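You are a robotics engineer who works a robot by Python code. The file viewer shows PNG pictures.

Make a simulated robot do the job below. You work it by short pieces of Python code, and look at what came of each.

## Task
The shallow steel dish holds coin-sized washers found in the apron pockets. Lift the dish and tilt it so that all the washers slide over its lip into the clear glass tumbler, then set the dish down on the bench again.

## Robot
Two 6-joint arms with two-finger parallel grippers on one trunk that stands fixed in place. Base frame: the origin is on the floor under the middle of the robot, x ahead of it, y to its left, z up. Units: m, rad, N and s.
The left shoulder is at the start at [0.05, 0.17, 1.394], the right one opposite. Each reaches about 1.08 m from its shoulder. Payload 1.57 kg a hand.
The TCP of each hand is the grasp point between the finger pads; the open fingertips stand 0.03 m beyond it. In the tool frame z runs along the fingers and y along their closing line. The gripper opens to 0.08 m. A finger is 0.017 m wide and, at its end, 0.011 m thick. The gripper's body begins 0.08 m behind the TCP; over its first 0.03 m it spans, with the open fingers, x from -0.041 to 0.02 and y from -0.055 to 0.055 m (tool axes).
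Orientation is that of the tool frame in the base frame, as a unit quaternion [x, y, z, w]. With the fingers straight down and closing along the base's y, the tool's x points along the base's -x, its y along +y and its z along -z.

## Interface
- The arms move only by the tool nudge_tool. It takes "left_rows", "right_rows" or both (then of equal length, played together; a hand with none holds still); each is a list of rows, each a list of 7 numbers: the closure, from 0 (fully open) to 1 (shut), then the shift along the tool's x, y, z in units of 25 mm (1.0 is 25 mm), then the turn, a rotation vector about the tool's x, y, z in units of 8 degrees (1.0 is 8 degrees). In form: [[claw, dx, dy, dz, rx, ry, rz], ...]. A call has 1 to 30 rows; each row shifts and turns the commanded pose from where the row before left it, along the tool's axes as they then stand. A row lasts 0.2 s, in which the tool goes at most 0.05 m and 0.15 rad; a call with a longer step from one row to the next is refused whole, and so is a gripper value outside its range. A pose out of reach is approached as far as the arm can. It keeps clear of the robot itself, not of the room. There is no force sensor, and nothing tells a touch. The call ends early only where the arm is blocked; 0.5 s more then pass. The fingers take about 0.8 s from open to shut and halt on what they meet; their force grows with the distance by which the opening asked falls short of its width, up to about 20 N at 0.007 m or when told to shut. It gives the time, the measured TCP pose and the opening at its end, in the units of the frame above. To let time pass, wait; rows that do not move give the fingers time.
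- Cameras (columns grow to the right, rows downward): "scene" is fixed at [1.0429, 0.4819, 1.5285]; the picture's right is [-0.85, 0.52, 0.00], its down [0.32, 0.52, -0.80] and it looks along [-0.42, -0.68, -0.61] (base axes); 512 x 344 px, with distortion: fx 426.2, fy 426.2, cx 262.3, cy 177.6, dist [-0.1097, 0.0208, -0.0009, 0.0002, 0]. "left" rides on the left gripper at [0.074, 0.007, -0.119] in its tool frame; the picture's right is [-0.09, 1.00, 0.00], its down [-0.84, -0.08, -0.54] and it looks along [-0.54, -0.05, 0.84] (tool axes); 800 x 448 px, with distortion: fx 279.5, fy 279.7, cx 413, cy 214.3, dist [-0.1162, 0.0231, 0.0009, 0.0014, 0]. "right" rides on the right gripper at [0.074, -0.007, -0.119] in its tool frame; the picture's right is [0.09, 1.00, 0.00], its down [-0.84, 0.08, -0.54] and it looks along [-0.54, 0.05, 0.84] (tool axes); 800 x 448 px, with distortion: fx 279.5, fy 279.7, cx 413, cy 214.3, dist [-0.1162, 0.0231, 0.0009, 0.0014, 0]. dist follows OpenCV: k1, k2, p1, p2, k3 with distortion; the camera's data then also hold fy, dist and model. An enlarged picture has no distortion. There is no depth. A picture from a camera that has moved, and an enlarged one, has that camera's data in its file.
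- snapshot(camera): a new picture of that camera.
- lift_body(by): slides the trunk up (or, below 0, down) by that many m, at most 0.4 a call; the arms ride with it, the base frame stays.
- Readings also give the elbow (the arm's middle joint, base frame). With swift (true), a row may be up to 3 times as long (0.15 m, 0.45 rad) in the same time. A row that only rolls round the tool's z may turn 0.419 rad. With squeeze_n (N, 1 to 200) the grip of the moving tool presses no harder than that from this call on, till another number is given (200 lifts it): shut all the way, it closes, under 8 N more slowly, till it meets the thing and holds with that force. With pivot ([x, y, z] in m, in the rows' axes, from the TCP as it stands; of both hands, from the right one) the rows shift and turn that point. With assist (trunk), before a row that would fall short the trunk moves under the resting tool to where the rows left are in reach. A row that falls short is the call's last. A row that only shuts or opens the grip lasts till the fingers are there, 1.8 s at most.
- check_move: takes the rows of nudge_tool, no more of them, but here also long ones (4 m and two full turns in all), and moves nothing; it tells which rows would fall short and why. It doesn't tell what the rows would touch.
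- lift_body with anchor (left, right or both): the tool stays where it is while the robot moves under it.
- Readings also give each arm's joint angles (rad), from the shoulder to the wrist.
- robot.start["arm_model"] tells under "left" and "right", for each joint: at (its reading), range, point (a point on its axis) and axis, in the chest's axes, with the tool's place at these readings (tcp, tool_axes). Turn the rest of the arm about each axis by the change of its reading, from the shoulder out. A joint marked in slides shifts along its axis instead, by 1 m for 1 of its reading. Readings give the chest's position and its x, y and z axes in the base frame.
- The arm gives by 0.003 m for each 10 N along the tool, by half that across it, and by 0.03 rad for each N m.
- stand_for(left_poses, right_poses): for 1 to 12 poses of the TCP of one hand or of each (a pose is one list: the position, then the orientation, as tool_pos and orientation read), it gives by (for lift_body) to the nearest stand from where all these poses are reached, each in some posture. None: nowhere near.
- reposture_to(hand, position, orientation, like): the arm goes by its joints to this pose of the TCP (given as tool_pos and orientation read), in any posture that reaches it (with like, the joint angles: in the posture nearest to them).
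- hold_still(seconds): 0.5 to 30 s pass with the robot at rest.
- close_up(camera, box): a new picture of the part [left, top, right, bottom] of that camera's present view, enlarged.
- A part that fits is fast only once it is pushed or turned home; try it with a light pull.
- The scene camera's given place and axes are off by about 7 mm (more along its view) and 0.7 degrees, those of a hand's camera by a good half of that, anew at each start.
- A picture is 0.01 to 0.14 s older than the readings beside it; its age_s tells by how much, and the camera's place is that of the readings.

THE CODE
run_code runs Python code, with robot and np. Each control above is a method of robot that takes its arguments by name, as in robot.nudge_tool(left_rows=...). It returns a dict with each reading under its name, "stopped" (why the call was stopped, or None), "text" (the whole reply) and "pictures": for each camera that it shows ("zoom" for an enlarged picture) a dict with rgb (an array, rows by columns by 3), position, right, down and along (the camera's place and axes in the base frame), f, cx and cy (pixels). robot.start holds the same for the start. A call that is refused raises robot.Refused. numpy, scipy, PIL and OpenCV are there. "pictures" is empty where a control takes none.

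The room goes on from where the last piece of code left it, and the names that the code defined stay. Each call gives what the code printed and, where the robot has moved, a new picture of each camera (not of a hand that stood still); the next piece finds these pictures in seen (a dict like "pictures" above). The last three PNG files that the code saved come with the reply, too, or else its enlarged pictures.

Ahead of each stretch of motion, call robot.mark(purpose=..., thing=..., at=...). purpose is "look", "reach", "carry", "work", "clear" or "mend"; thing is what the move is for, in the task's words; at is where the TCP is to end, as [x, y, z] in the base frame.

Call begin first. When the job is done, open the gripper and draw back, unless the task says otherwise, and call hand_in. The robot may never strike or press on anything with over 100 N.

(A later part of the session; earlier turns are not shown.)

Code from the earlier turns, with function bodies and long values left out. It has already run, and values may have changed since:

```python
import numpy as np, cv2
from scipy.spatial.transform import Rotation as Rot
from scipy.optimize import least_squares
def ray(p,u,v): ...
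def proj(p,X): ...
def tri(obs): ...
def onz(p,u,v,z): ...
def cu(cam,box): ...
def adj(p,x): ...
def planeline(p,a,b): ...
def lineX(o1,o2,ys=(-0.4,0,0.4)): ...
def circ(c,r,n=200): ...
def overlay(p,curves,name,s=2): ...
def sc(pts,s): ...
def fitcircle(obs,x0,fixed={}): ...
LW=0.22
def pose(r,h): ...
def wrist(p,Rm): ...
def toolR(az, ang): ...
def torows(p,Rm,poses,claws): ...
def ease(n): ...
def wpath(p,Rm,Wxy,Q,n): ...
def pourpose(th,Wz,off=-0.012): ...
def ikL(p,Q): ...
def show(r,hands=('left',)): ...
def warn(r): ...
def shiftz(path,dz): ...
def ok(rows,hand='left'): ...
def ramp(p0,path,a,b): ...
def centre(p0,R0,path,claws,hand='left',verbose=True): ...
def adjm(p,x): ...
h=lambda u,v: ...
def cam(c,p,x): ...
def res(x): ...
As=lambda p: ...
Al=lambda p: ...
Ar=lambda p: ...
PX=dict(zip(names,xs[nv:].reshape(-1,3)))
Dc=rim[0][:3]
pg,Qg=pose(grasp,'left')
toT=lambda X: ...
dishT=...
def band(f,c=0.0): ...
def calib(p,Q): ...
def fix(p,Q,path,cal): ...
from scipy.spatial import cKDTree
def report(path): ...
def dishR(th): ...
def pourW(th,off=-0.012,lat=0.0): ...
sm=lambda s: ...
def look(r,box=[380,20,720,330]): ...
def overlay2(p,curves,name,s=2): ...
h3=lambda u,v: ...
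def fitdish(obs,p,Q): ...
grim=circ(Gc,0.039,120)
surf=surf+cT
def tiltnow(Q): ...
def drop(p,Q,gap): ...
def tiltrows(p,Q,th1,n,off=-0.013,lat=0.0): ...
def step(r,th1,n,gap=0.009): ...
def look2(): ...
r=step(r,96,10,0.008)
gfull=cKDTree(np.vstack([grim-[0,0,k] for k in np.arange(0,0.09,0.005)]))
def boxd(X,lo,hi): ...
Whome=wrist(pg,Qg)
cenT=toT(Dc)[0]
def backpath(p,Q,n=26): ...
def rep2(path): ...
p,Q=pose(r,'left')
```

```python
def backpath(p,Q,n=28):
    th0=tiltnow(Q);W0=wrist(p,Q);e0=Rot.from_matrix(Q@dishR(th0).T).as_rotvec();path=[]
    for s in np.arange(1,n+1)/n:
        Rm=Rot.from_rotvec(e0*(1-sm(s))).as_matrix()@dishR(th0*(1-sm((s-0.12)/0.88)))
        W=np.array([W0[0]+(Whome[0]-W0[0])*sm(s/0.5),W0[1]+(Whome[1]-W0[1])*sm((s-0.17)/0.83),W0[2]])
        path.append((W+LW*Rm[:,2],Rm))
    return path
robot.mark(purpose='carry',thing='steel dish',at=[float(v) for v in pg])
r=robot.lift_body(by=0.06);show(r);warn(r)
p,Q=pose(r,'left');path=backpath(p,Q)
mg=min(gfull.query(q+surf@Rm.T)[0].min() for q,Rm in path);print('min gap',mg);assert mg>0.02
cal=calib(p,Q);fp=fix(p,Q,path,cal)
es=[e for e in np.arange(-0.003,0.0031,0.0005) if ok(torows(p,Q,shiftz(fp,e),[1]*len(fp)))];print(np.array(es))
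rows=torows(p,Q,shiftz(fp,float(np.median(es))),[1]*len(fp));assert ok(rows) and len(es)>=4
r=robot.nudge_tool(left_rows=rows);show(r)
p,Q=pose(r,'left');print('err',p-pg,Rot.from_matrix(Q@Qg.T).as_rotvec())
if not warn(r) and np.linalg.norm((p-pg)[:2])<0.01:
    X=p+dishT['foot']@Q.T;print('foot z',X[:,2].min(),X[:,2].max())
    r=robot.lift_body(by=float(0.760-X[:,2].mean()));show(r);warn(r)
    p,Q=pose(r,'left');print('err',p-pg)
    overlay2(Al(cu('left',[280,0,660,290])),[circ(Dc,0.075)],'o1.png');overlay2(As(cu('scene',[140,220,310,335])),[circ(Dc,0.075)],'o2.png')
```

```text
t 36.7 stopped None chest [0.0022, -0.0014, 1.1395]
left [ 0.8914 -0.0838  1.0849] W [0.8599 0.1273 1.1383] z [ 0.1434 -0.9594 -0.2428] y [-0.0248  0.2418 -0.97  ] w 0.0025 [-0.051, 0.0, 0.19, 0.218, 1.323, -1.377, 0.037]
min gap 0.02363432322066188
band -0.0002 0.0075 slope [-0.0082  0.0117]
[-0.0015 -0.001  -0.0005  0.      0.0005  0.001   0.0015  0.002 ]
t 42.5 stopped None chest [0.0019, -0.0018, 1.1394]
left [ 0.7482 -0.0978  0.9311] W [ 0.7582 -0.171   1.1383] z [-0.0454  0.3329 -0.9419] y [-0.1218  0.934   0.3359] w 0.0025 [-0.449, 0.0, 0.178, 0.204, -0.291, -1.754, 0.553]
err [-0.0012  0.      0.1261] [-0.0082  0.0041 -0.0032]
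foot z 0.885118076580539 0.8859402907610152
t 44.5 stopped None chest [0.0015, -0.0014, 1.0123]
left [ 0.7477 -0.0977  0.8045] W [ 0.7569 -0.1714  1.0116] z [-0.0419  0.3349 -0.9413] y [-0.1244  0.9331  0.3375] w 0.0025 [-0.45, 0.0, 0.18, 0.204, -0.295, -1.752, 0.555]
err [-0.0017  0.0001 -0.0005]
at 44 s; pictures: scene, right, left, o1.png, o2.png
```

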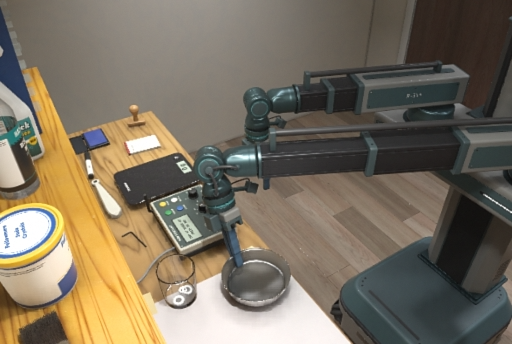

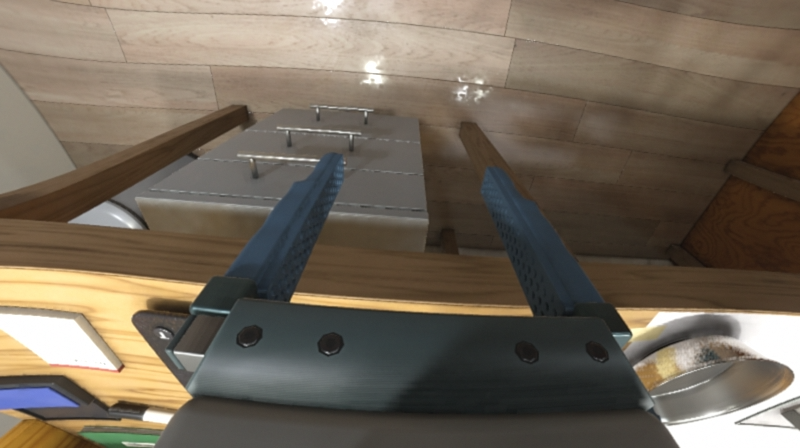

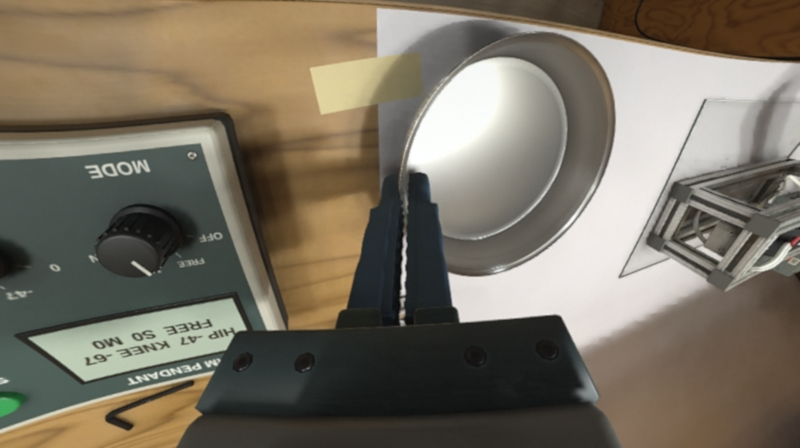

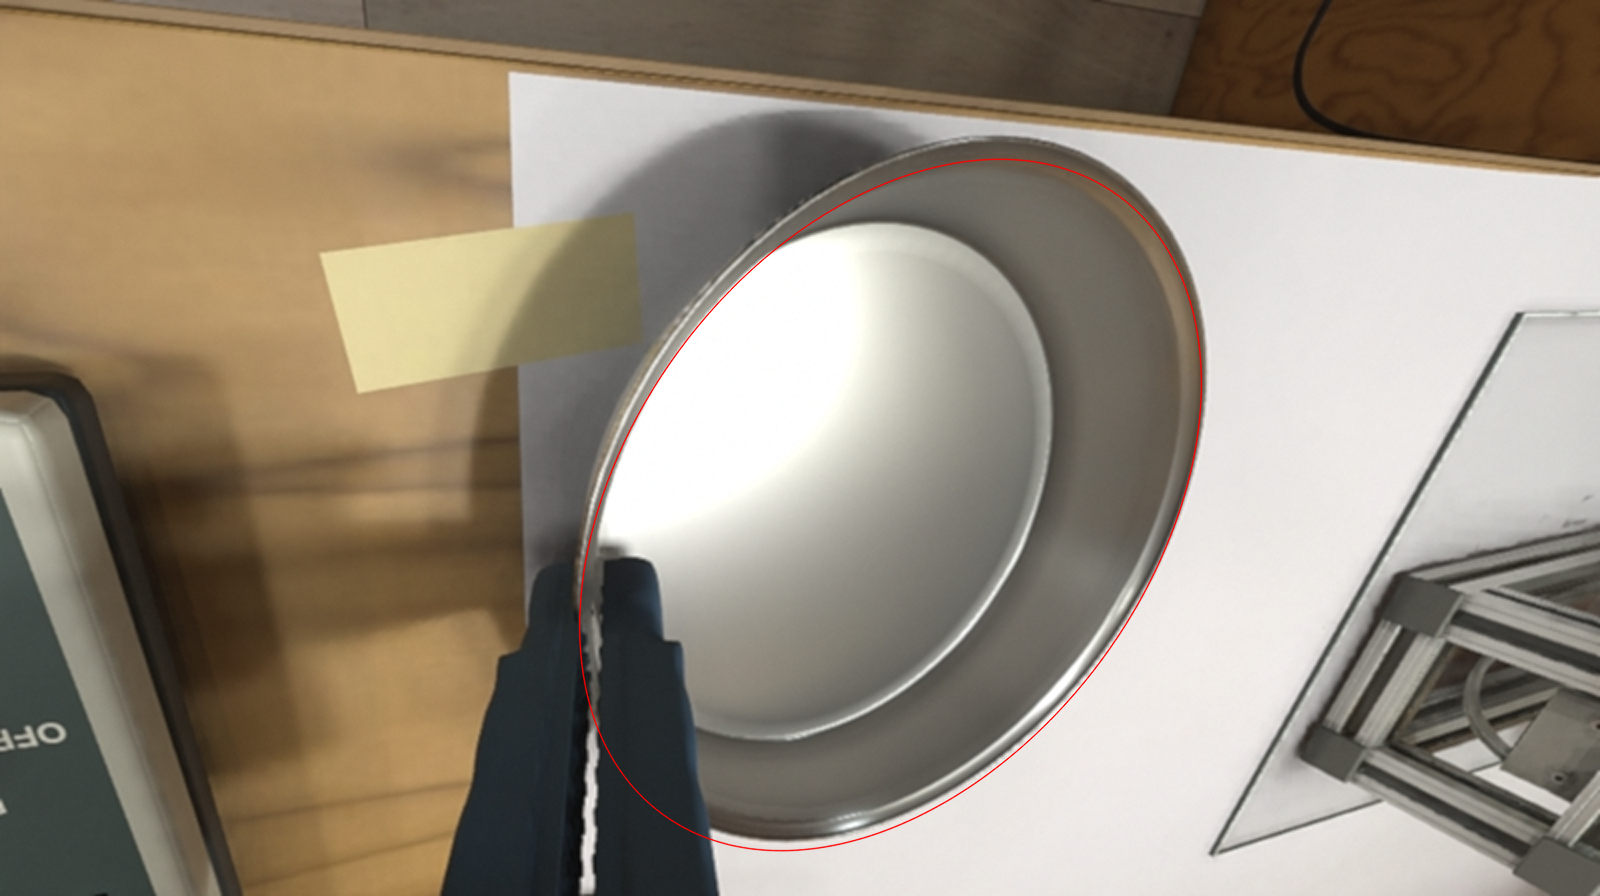

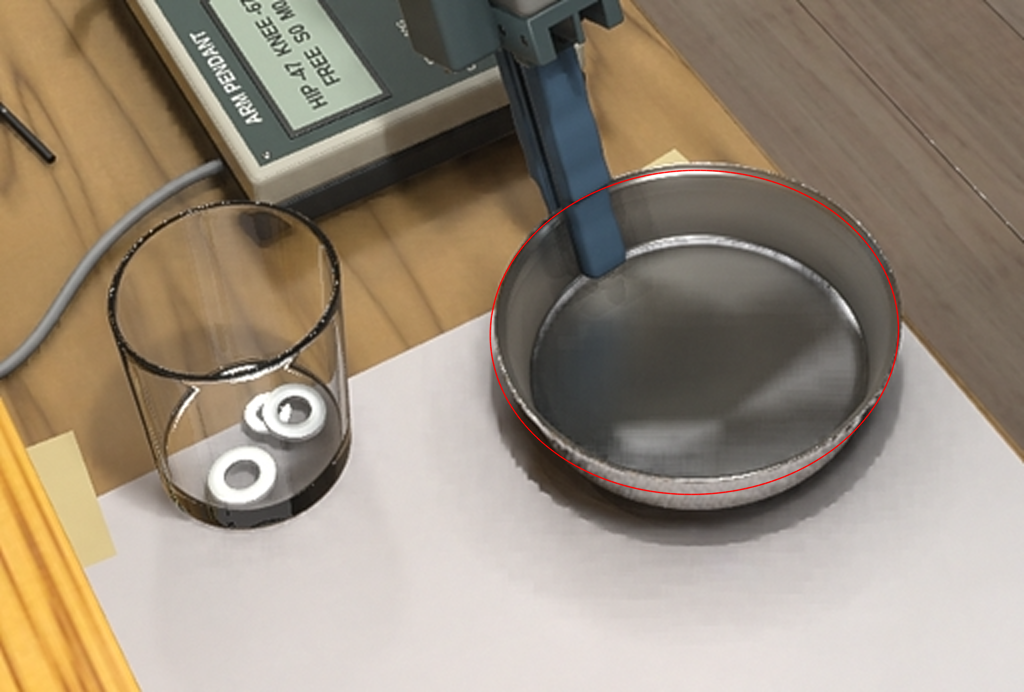

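```python
Se=cu('scene',[212,240,302,320]);Re=cu('right',[620,305,800,440]);Le=cu('left',[380,20,660,290])
overlay2(Se,[],'o1.png',3);overlay2(Ar(Re),[circ(Dc,0.075)],'o2.png')
```

```text
at 44 s; pictures: o1.png, o2.png
```

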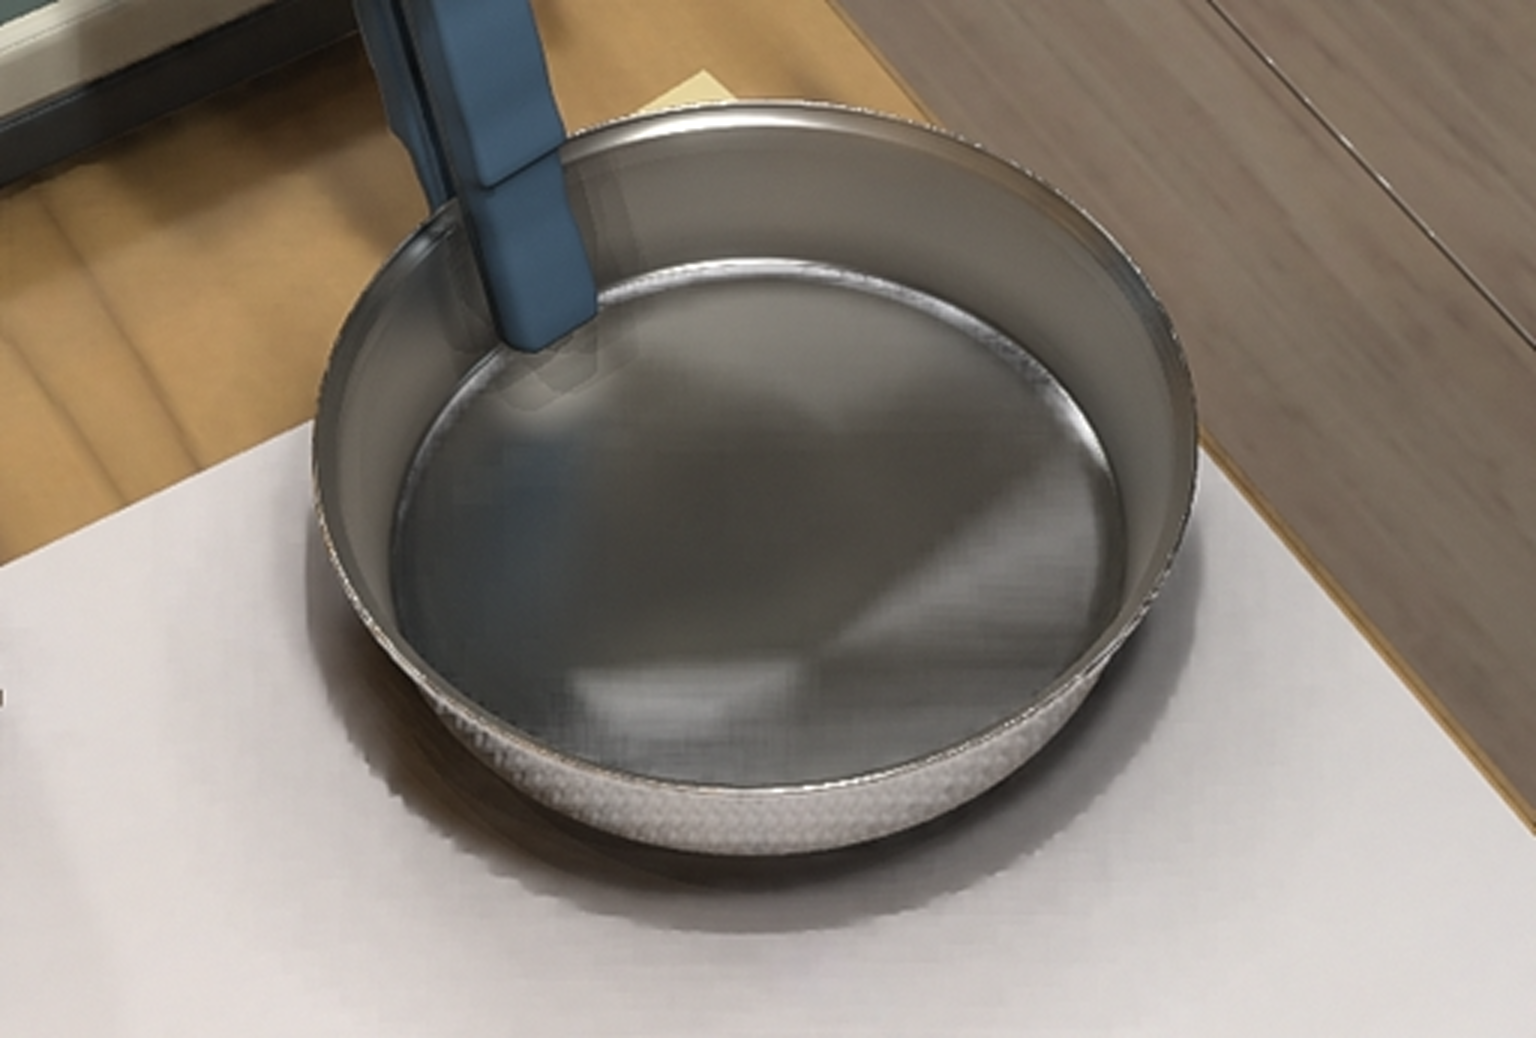

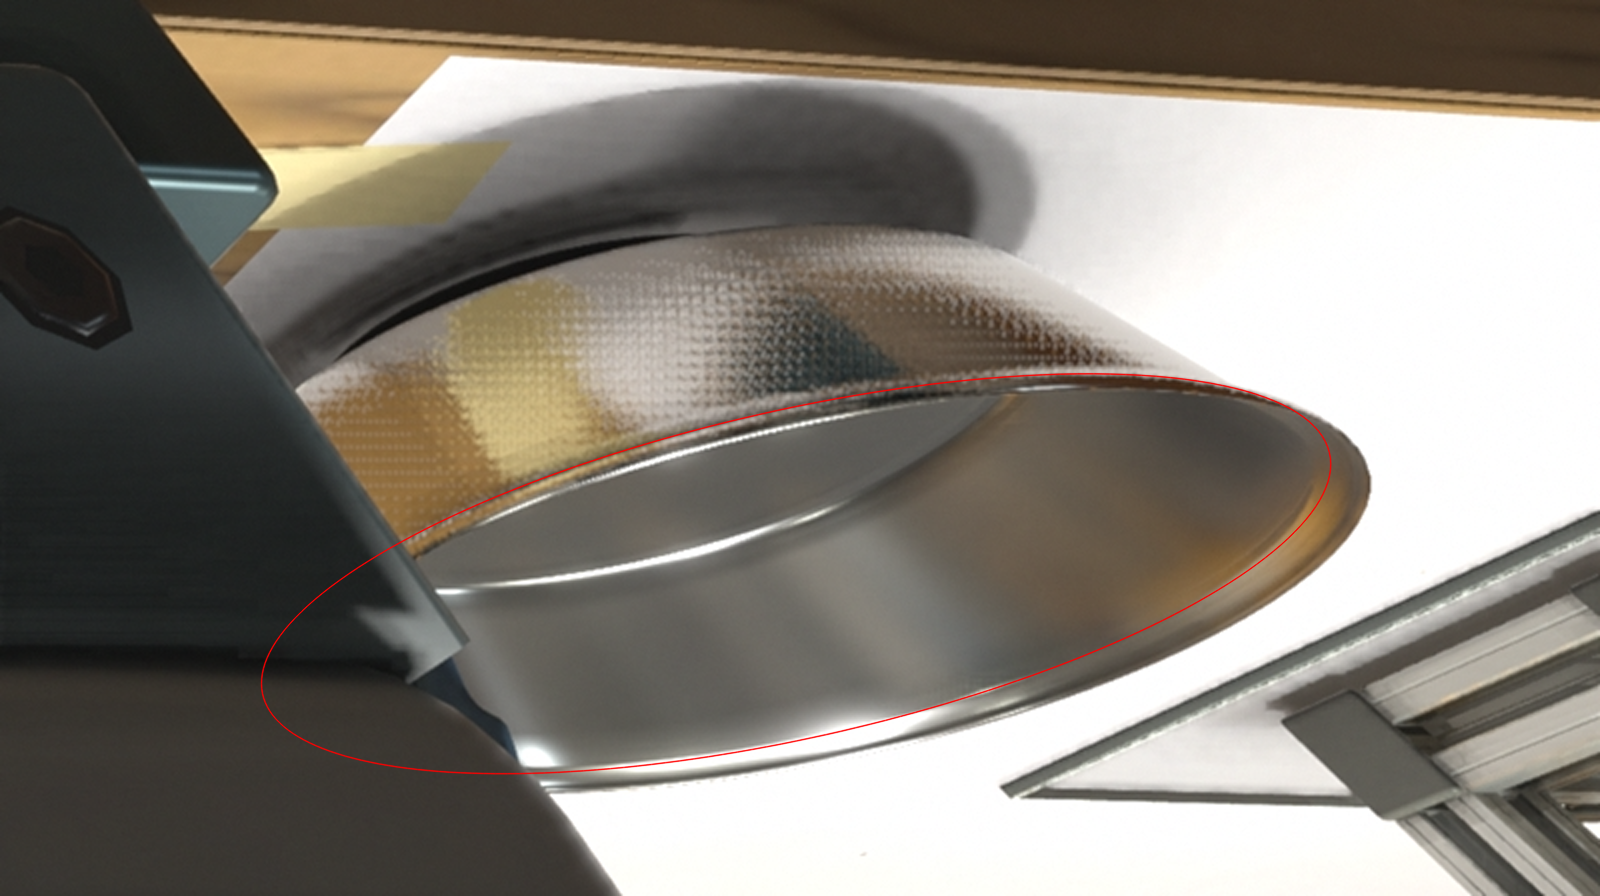

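```python
eS=sc([(312,460),(770,99),(1199,445),(760,792),(400,250),(1070,200),(410,675),(1110,655)],3)
eR=sc([(1371,483),(1300,408),(1100,379),(800,412),(520,499),(600,791),(900,746),(1200,639),(1310,570)],2)
print('right cam check',proj(Ar(Re),PX['paper'])[0],h(450,56),proj(Ar(Re),PX['tape5'])[0],h(512,142))
def fitfree(obs):
    def f(x):
        c=Dc+x[:3];nn=np.array([x[3],x[4],1]);nn/=np.linalg.norm(nn);o=[]
        for cm,pts in obs:
            for u,v in pts:
                a,d=ray(cm,u,v);X=a+d*((c-a)@nn)/(d@nn);o.append((np.linalg.norm(X-c)-0.0748)*1000*abs(d@nn)**.5)
        return np.array(o)
    s=least_squares(f,np.zeros(5));return s.x,np.sqrt((s.fun**2).mean())
x,e=fitfree([(As(Se),eS),(Ar(Re),eR)]);print(x,e,'foot low edge above bench',x[2]-0.04*np.hypot(x[3],x[4]))
```

```text
right cam check [218.1925  21.7403] (224.75, 27.75) [248.7652  63.5888] (255.75, 70.75)
[-0.0026 -0.0007  0.003  -0.0099 -0.0128] 0.31999883632567566 foot low edge above bench 0.0023218669706256702
at 44 s; pictures: none, as the robot has not moved
```

```python
r=robot.lift_body(by=-0.003);show(r);warn(r)
p,Q=pose(r,'left')
robot.mark(purpose='clear',thing='steel dish',at=[float(p[0]-0.08),float(p[1]),float(p[2]+0.16)])
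r=robot.nudge_tool(left_rows=[[c,0,0,0,0,0,0] for c in (0.85,0.7,0.55,0.55)]);show(r)
if not warn(r) and r['left_gripper_width']>0.03:
    r=robot.lift_body(by=0.16);show(r);warn(r)
    p,Q=pose(r,'left');n=7
    path=wpath(p,Q,wrist(p,Q)+[-0.08,0,0],Q,n)
    rows=torows(p,Q,fix(p,Q,path,(0,np.array([-0.009,0.008]))),0.55*(1-sm(np.arange(1,n+1)/5)))
    if ok(rows): r=robot.nudge_tool(left_rows=rows);show(r);warn(r)
    else: print('not ok')
overlay2(As(cu('scene',[140,220,310,335])),[circ(Dc,0.075)],'o1.png');overlay2(cu('scene',[150,250,210,315]),[],'o2.png')
```

```text
t 45.0 stopped None chest [0.0008, -0.0013, 1.0098]
left [ 0.7495 -0.0969  0.8049] W [ 0.7588 -0.1731  1.0111] z [-0.0423  0.3464 -0.9371] y [-0.1222  0.9291  0.349 ] w 0.0025 [-0.452, 0.0, 0.18, 0.206, -0.304, -1.759, 0.555]
t 47.7 stopped None chest [0.0012, -0.0012, 1.0097]
left [ 0.7481 -0.0958  0.803 ] W [ 0.7577 -0.1703  1.0098] z [-0.0438  0.3386 -0.9399] y [-0.122   0.932   0.3414] w 0.0354 [-0.449, 0.0, 0.18, 0.204, -0.295, -1.756, 0.552]
t 50.1 stopped None chest [0.002, -0.0006, 1.1698]
left [ 0.7492 -0.0955  0.9618] W [ 0.7588 -0.1696  1.1687] z [-0.0436  0.3367 -0.9406] y [-0.122   0.9326  0.3395] w 0.0354 [-0.449, 0.0, 0.18, 0.204, -0.293, -1.754, 0.552]
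t 51.7 stopped None chest [0.0018, -0.0006, 1.1699]
left [ 0.6698 -0.0954  0.9622] W [ 0.6787 -0.1699  1.169 ] z [-0.0405  0.3387 -0.94  ] y [-0.1266  0.9315  0.3411] w 0.0796 [-0.497, 0.0, 0.143, 0.169, -0.288, -1.768, 0.6]
at 52 s; pictures: scene, right, left, o1.png, o2.png
```

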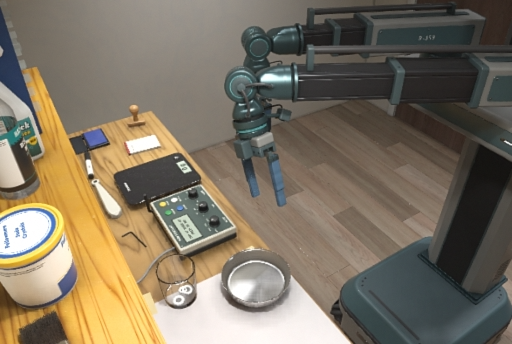

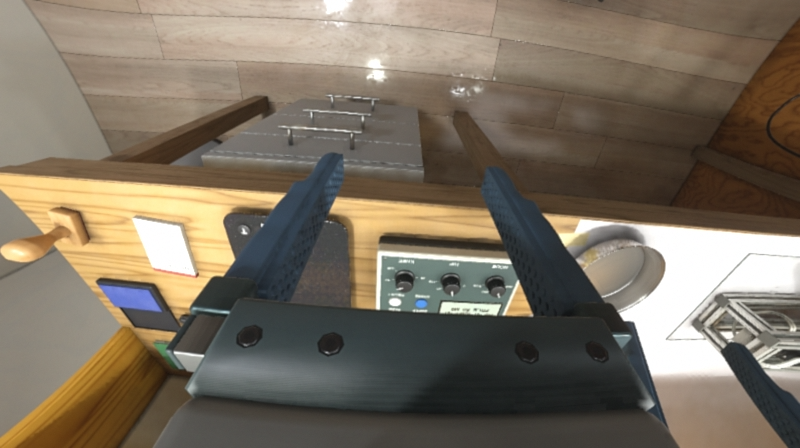

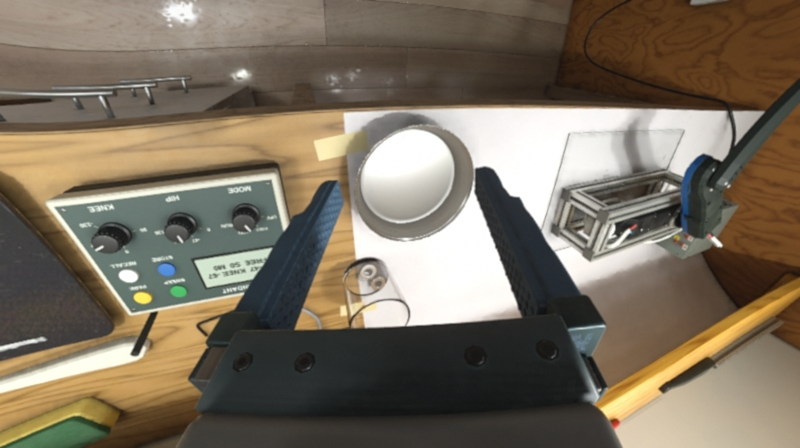

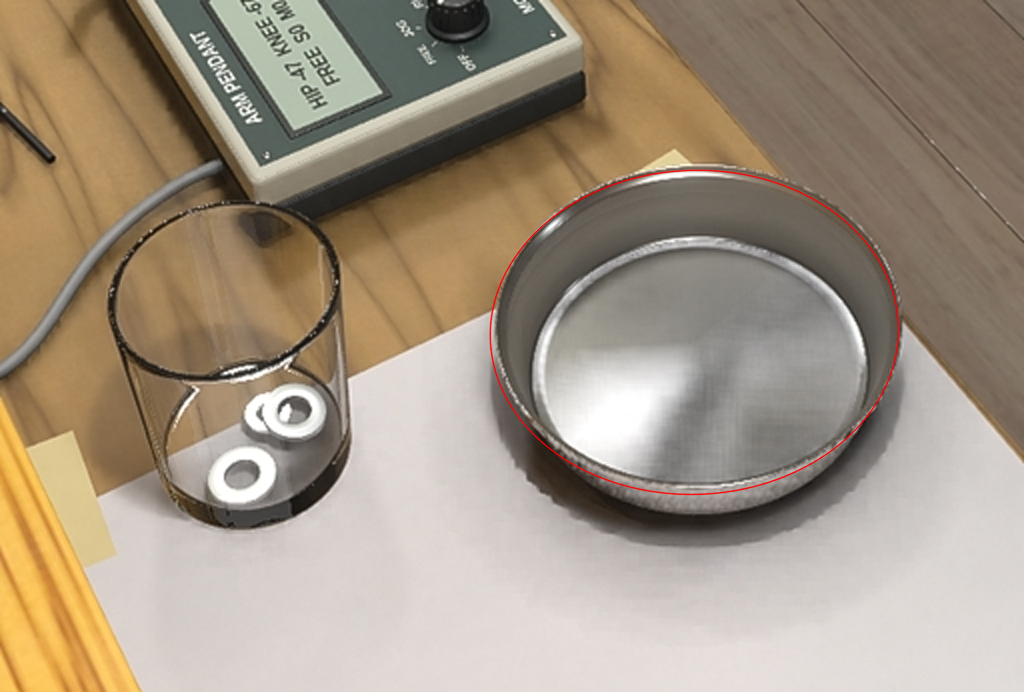

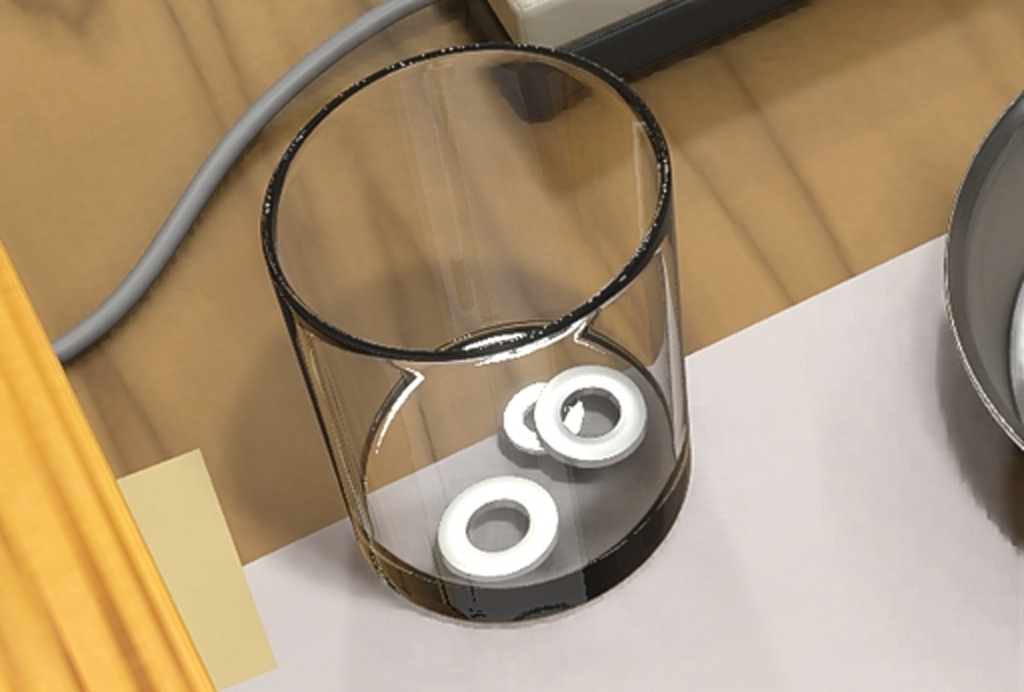

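Request:
hand_in()

```text
Handed in.
```

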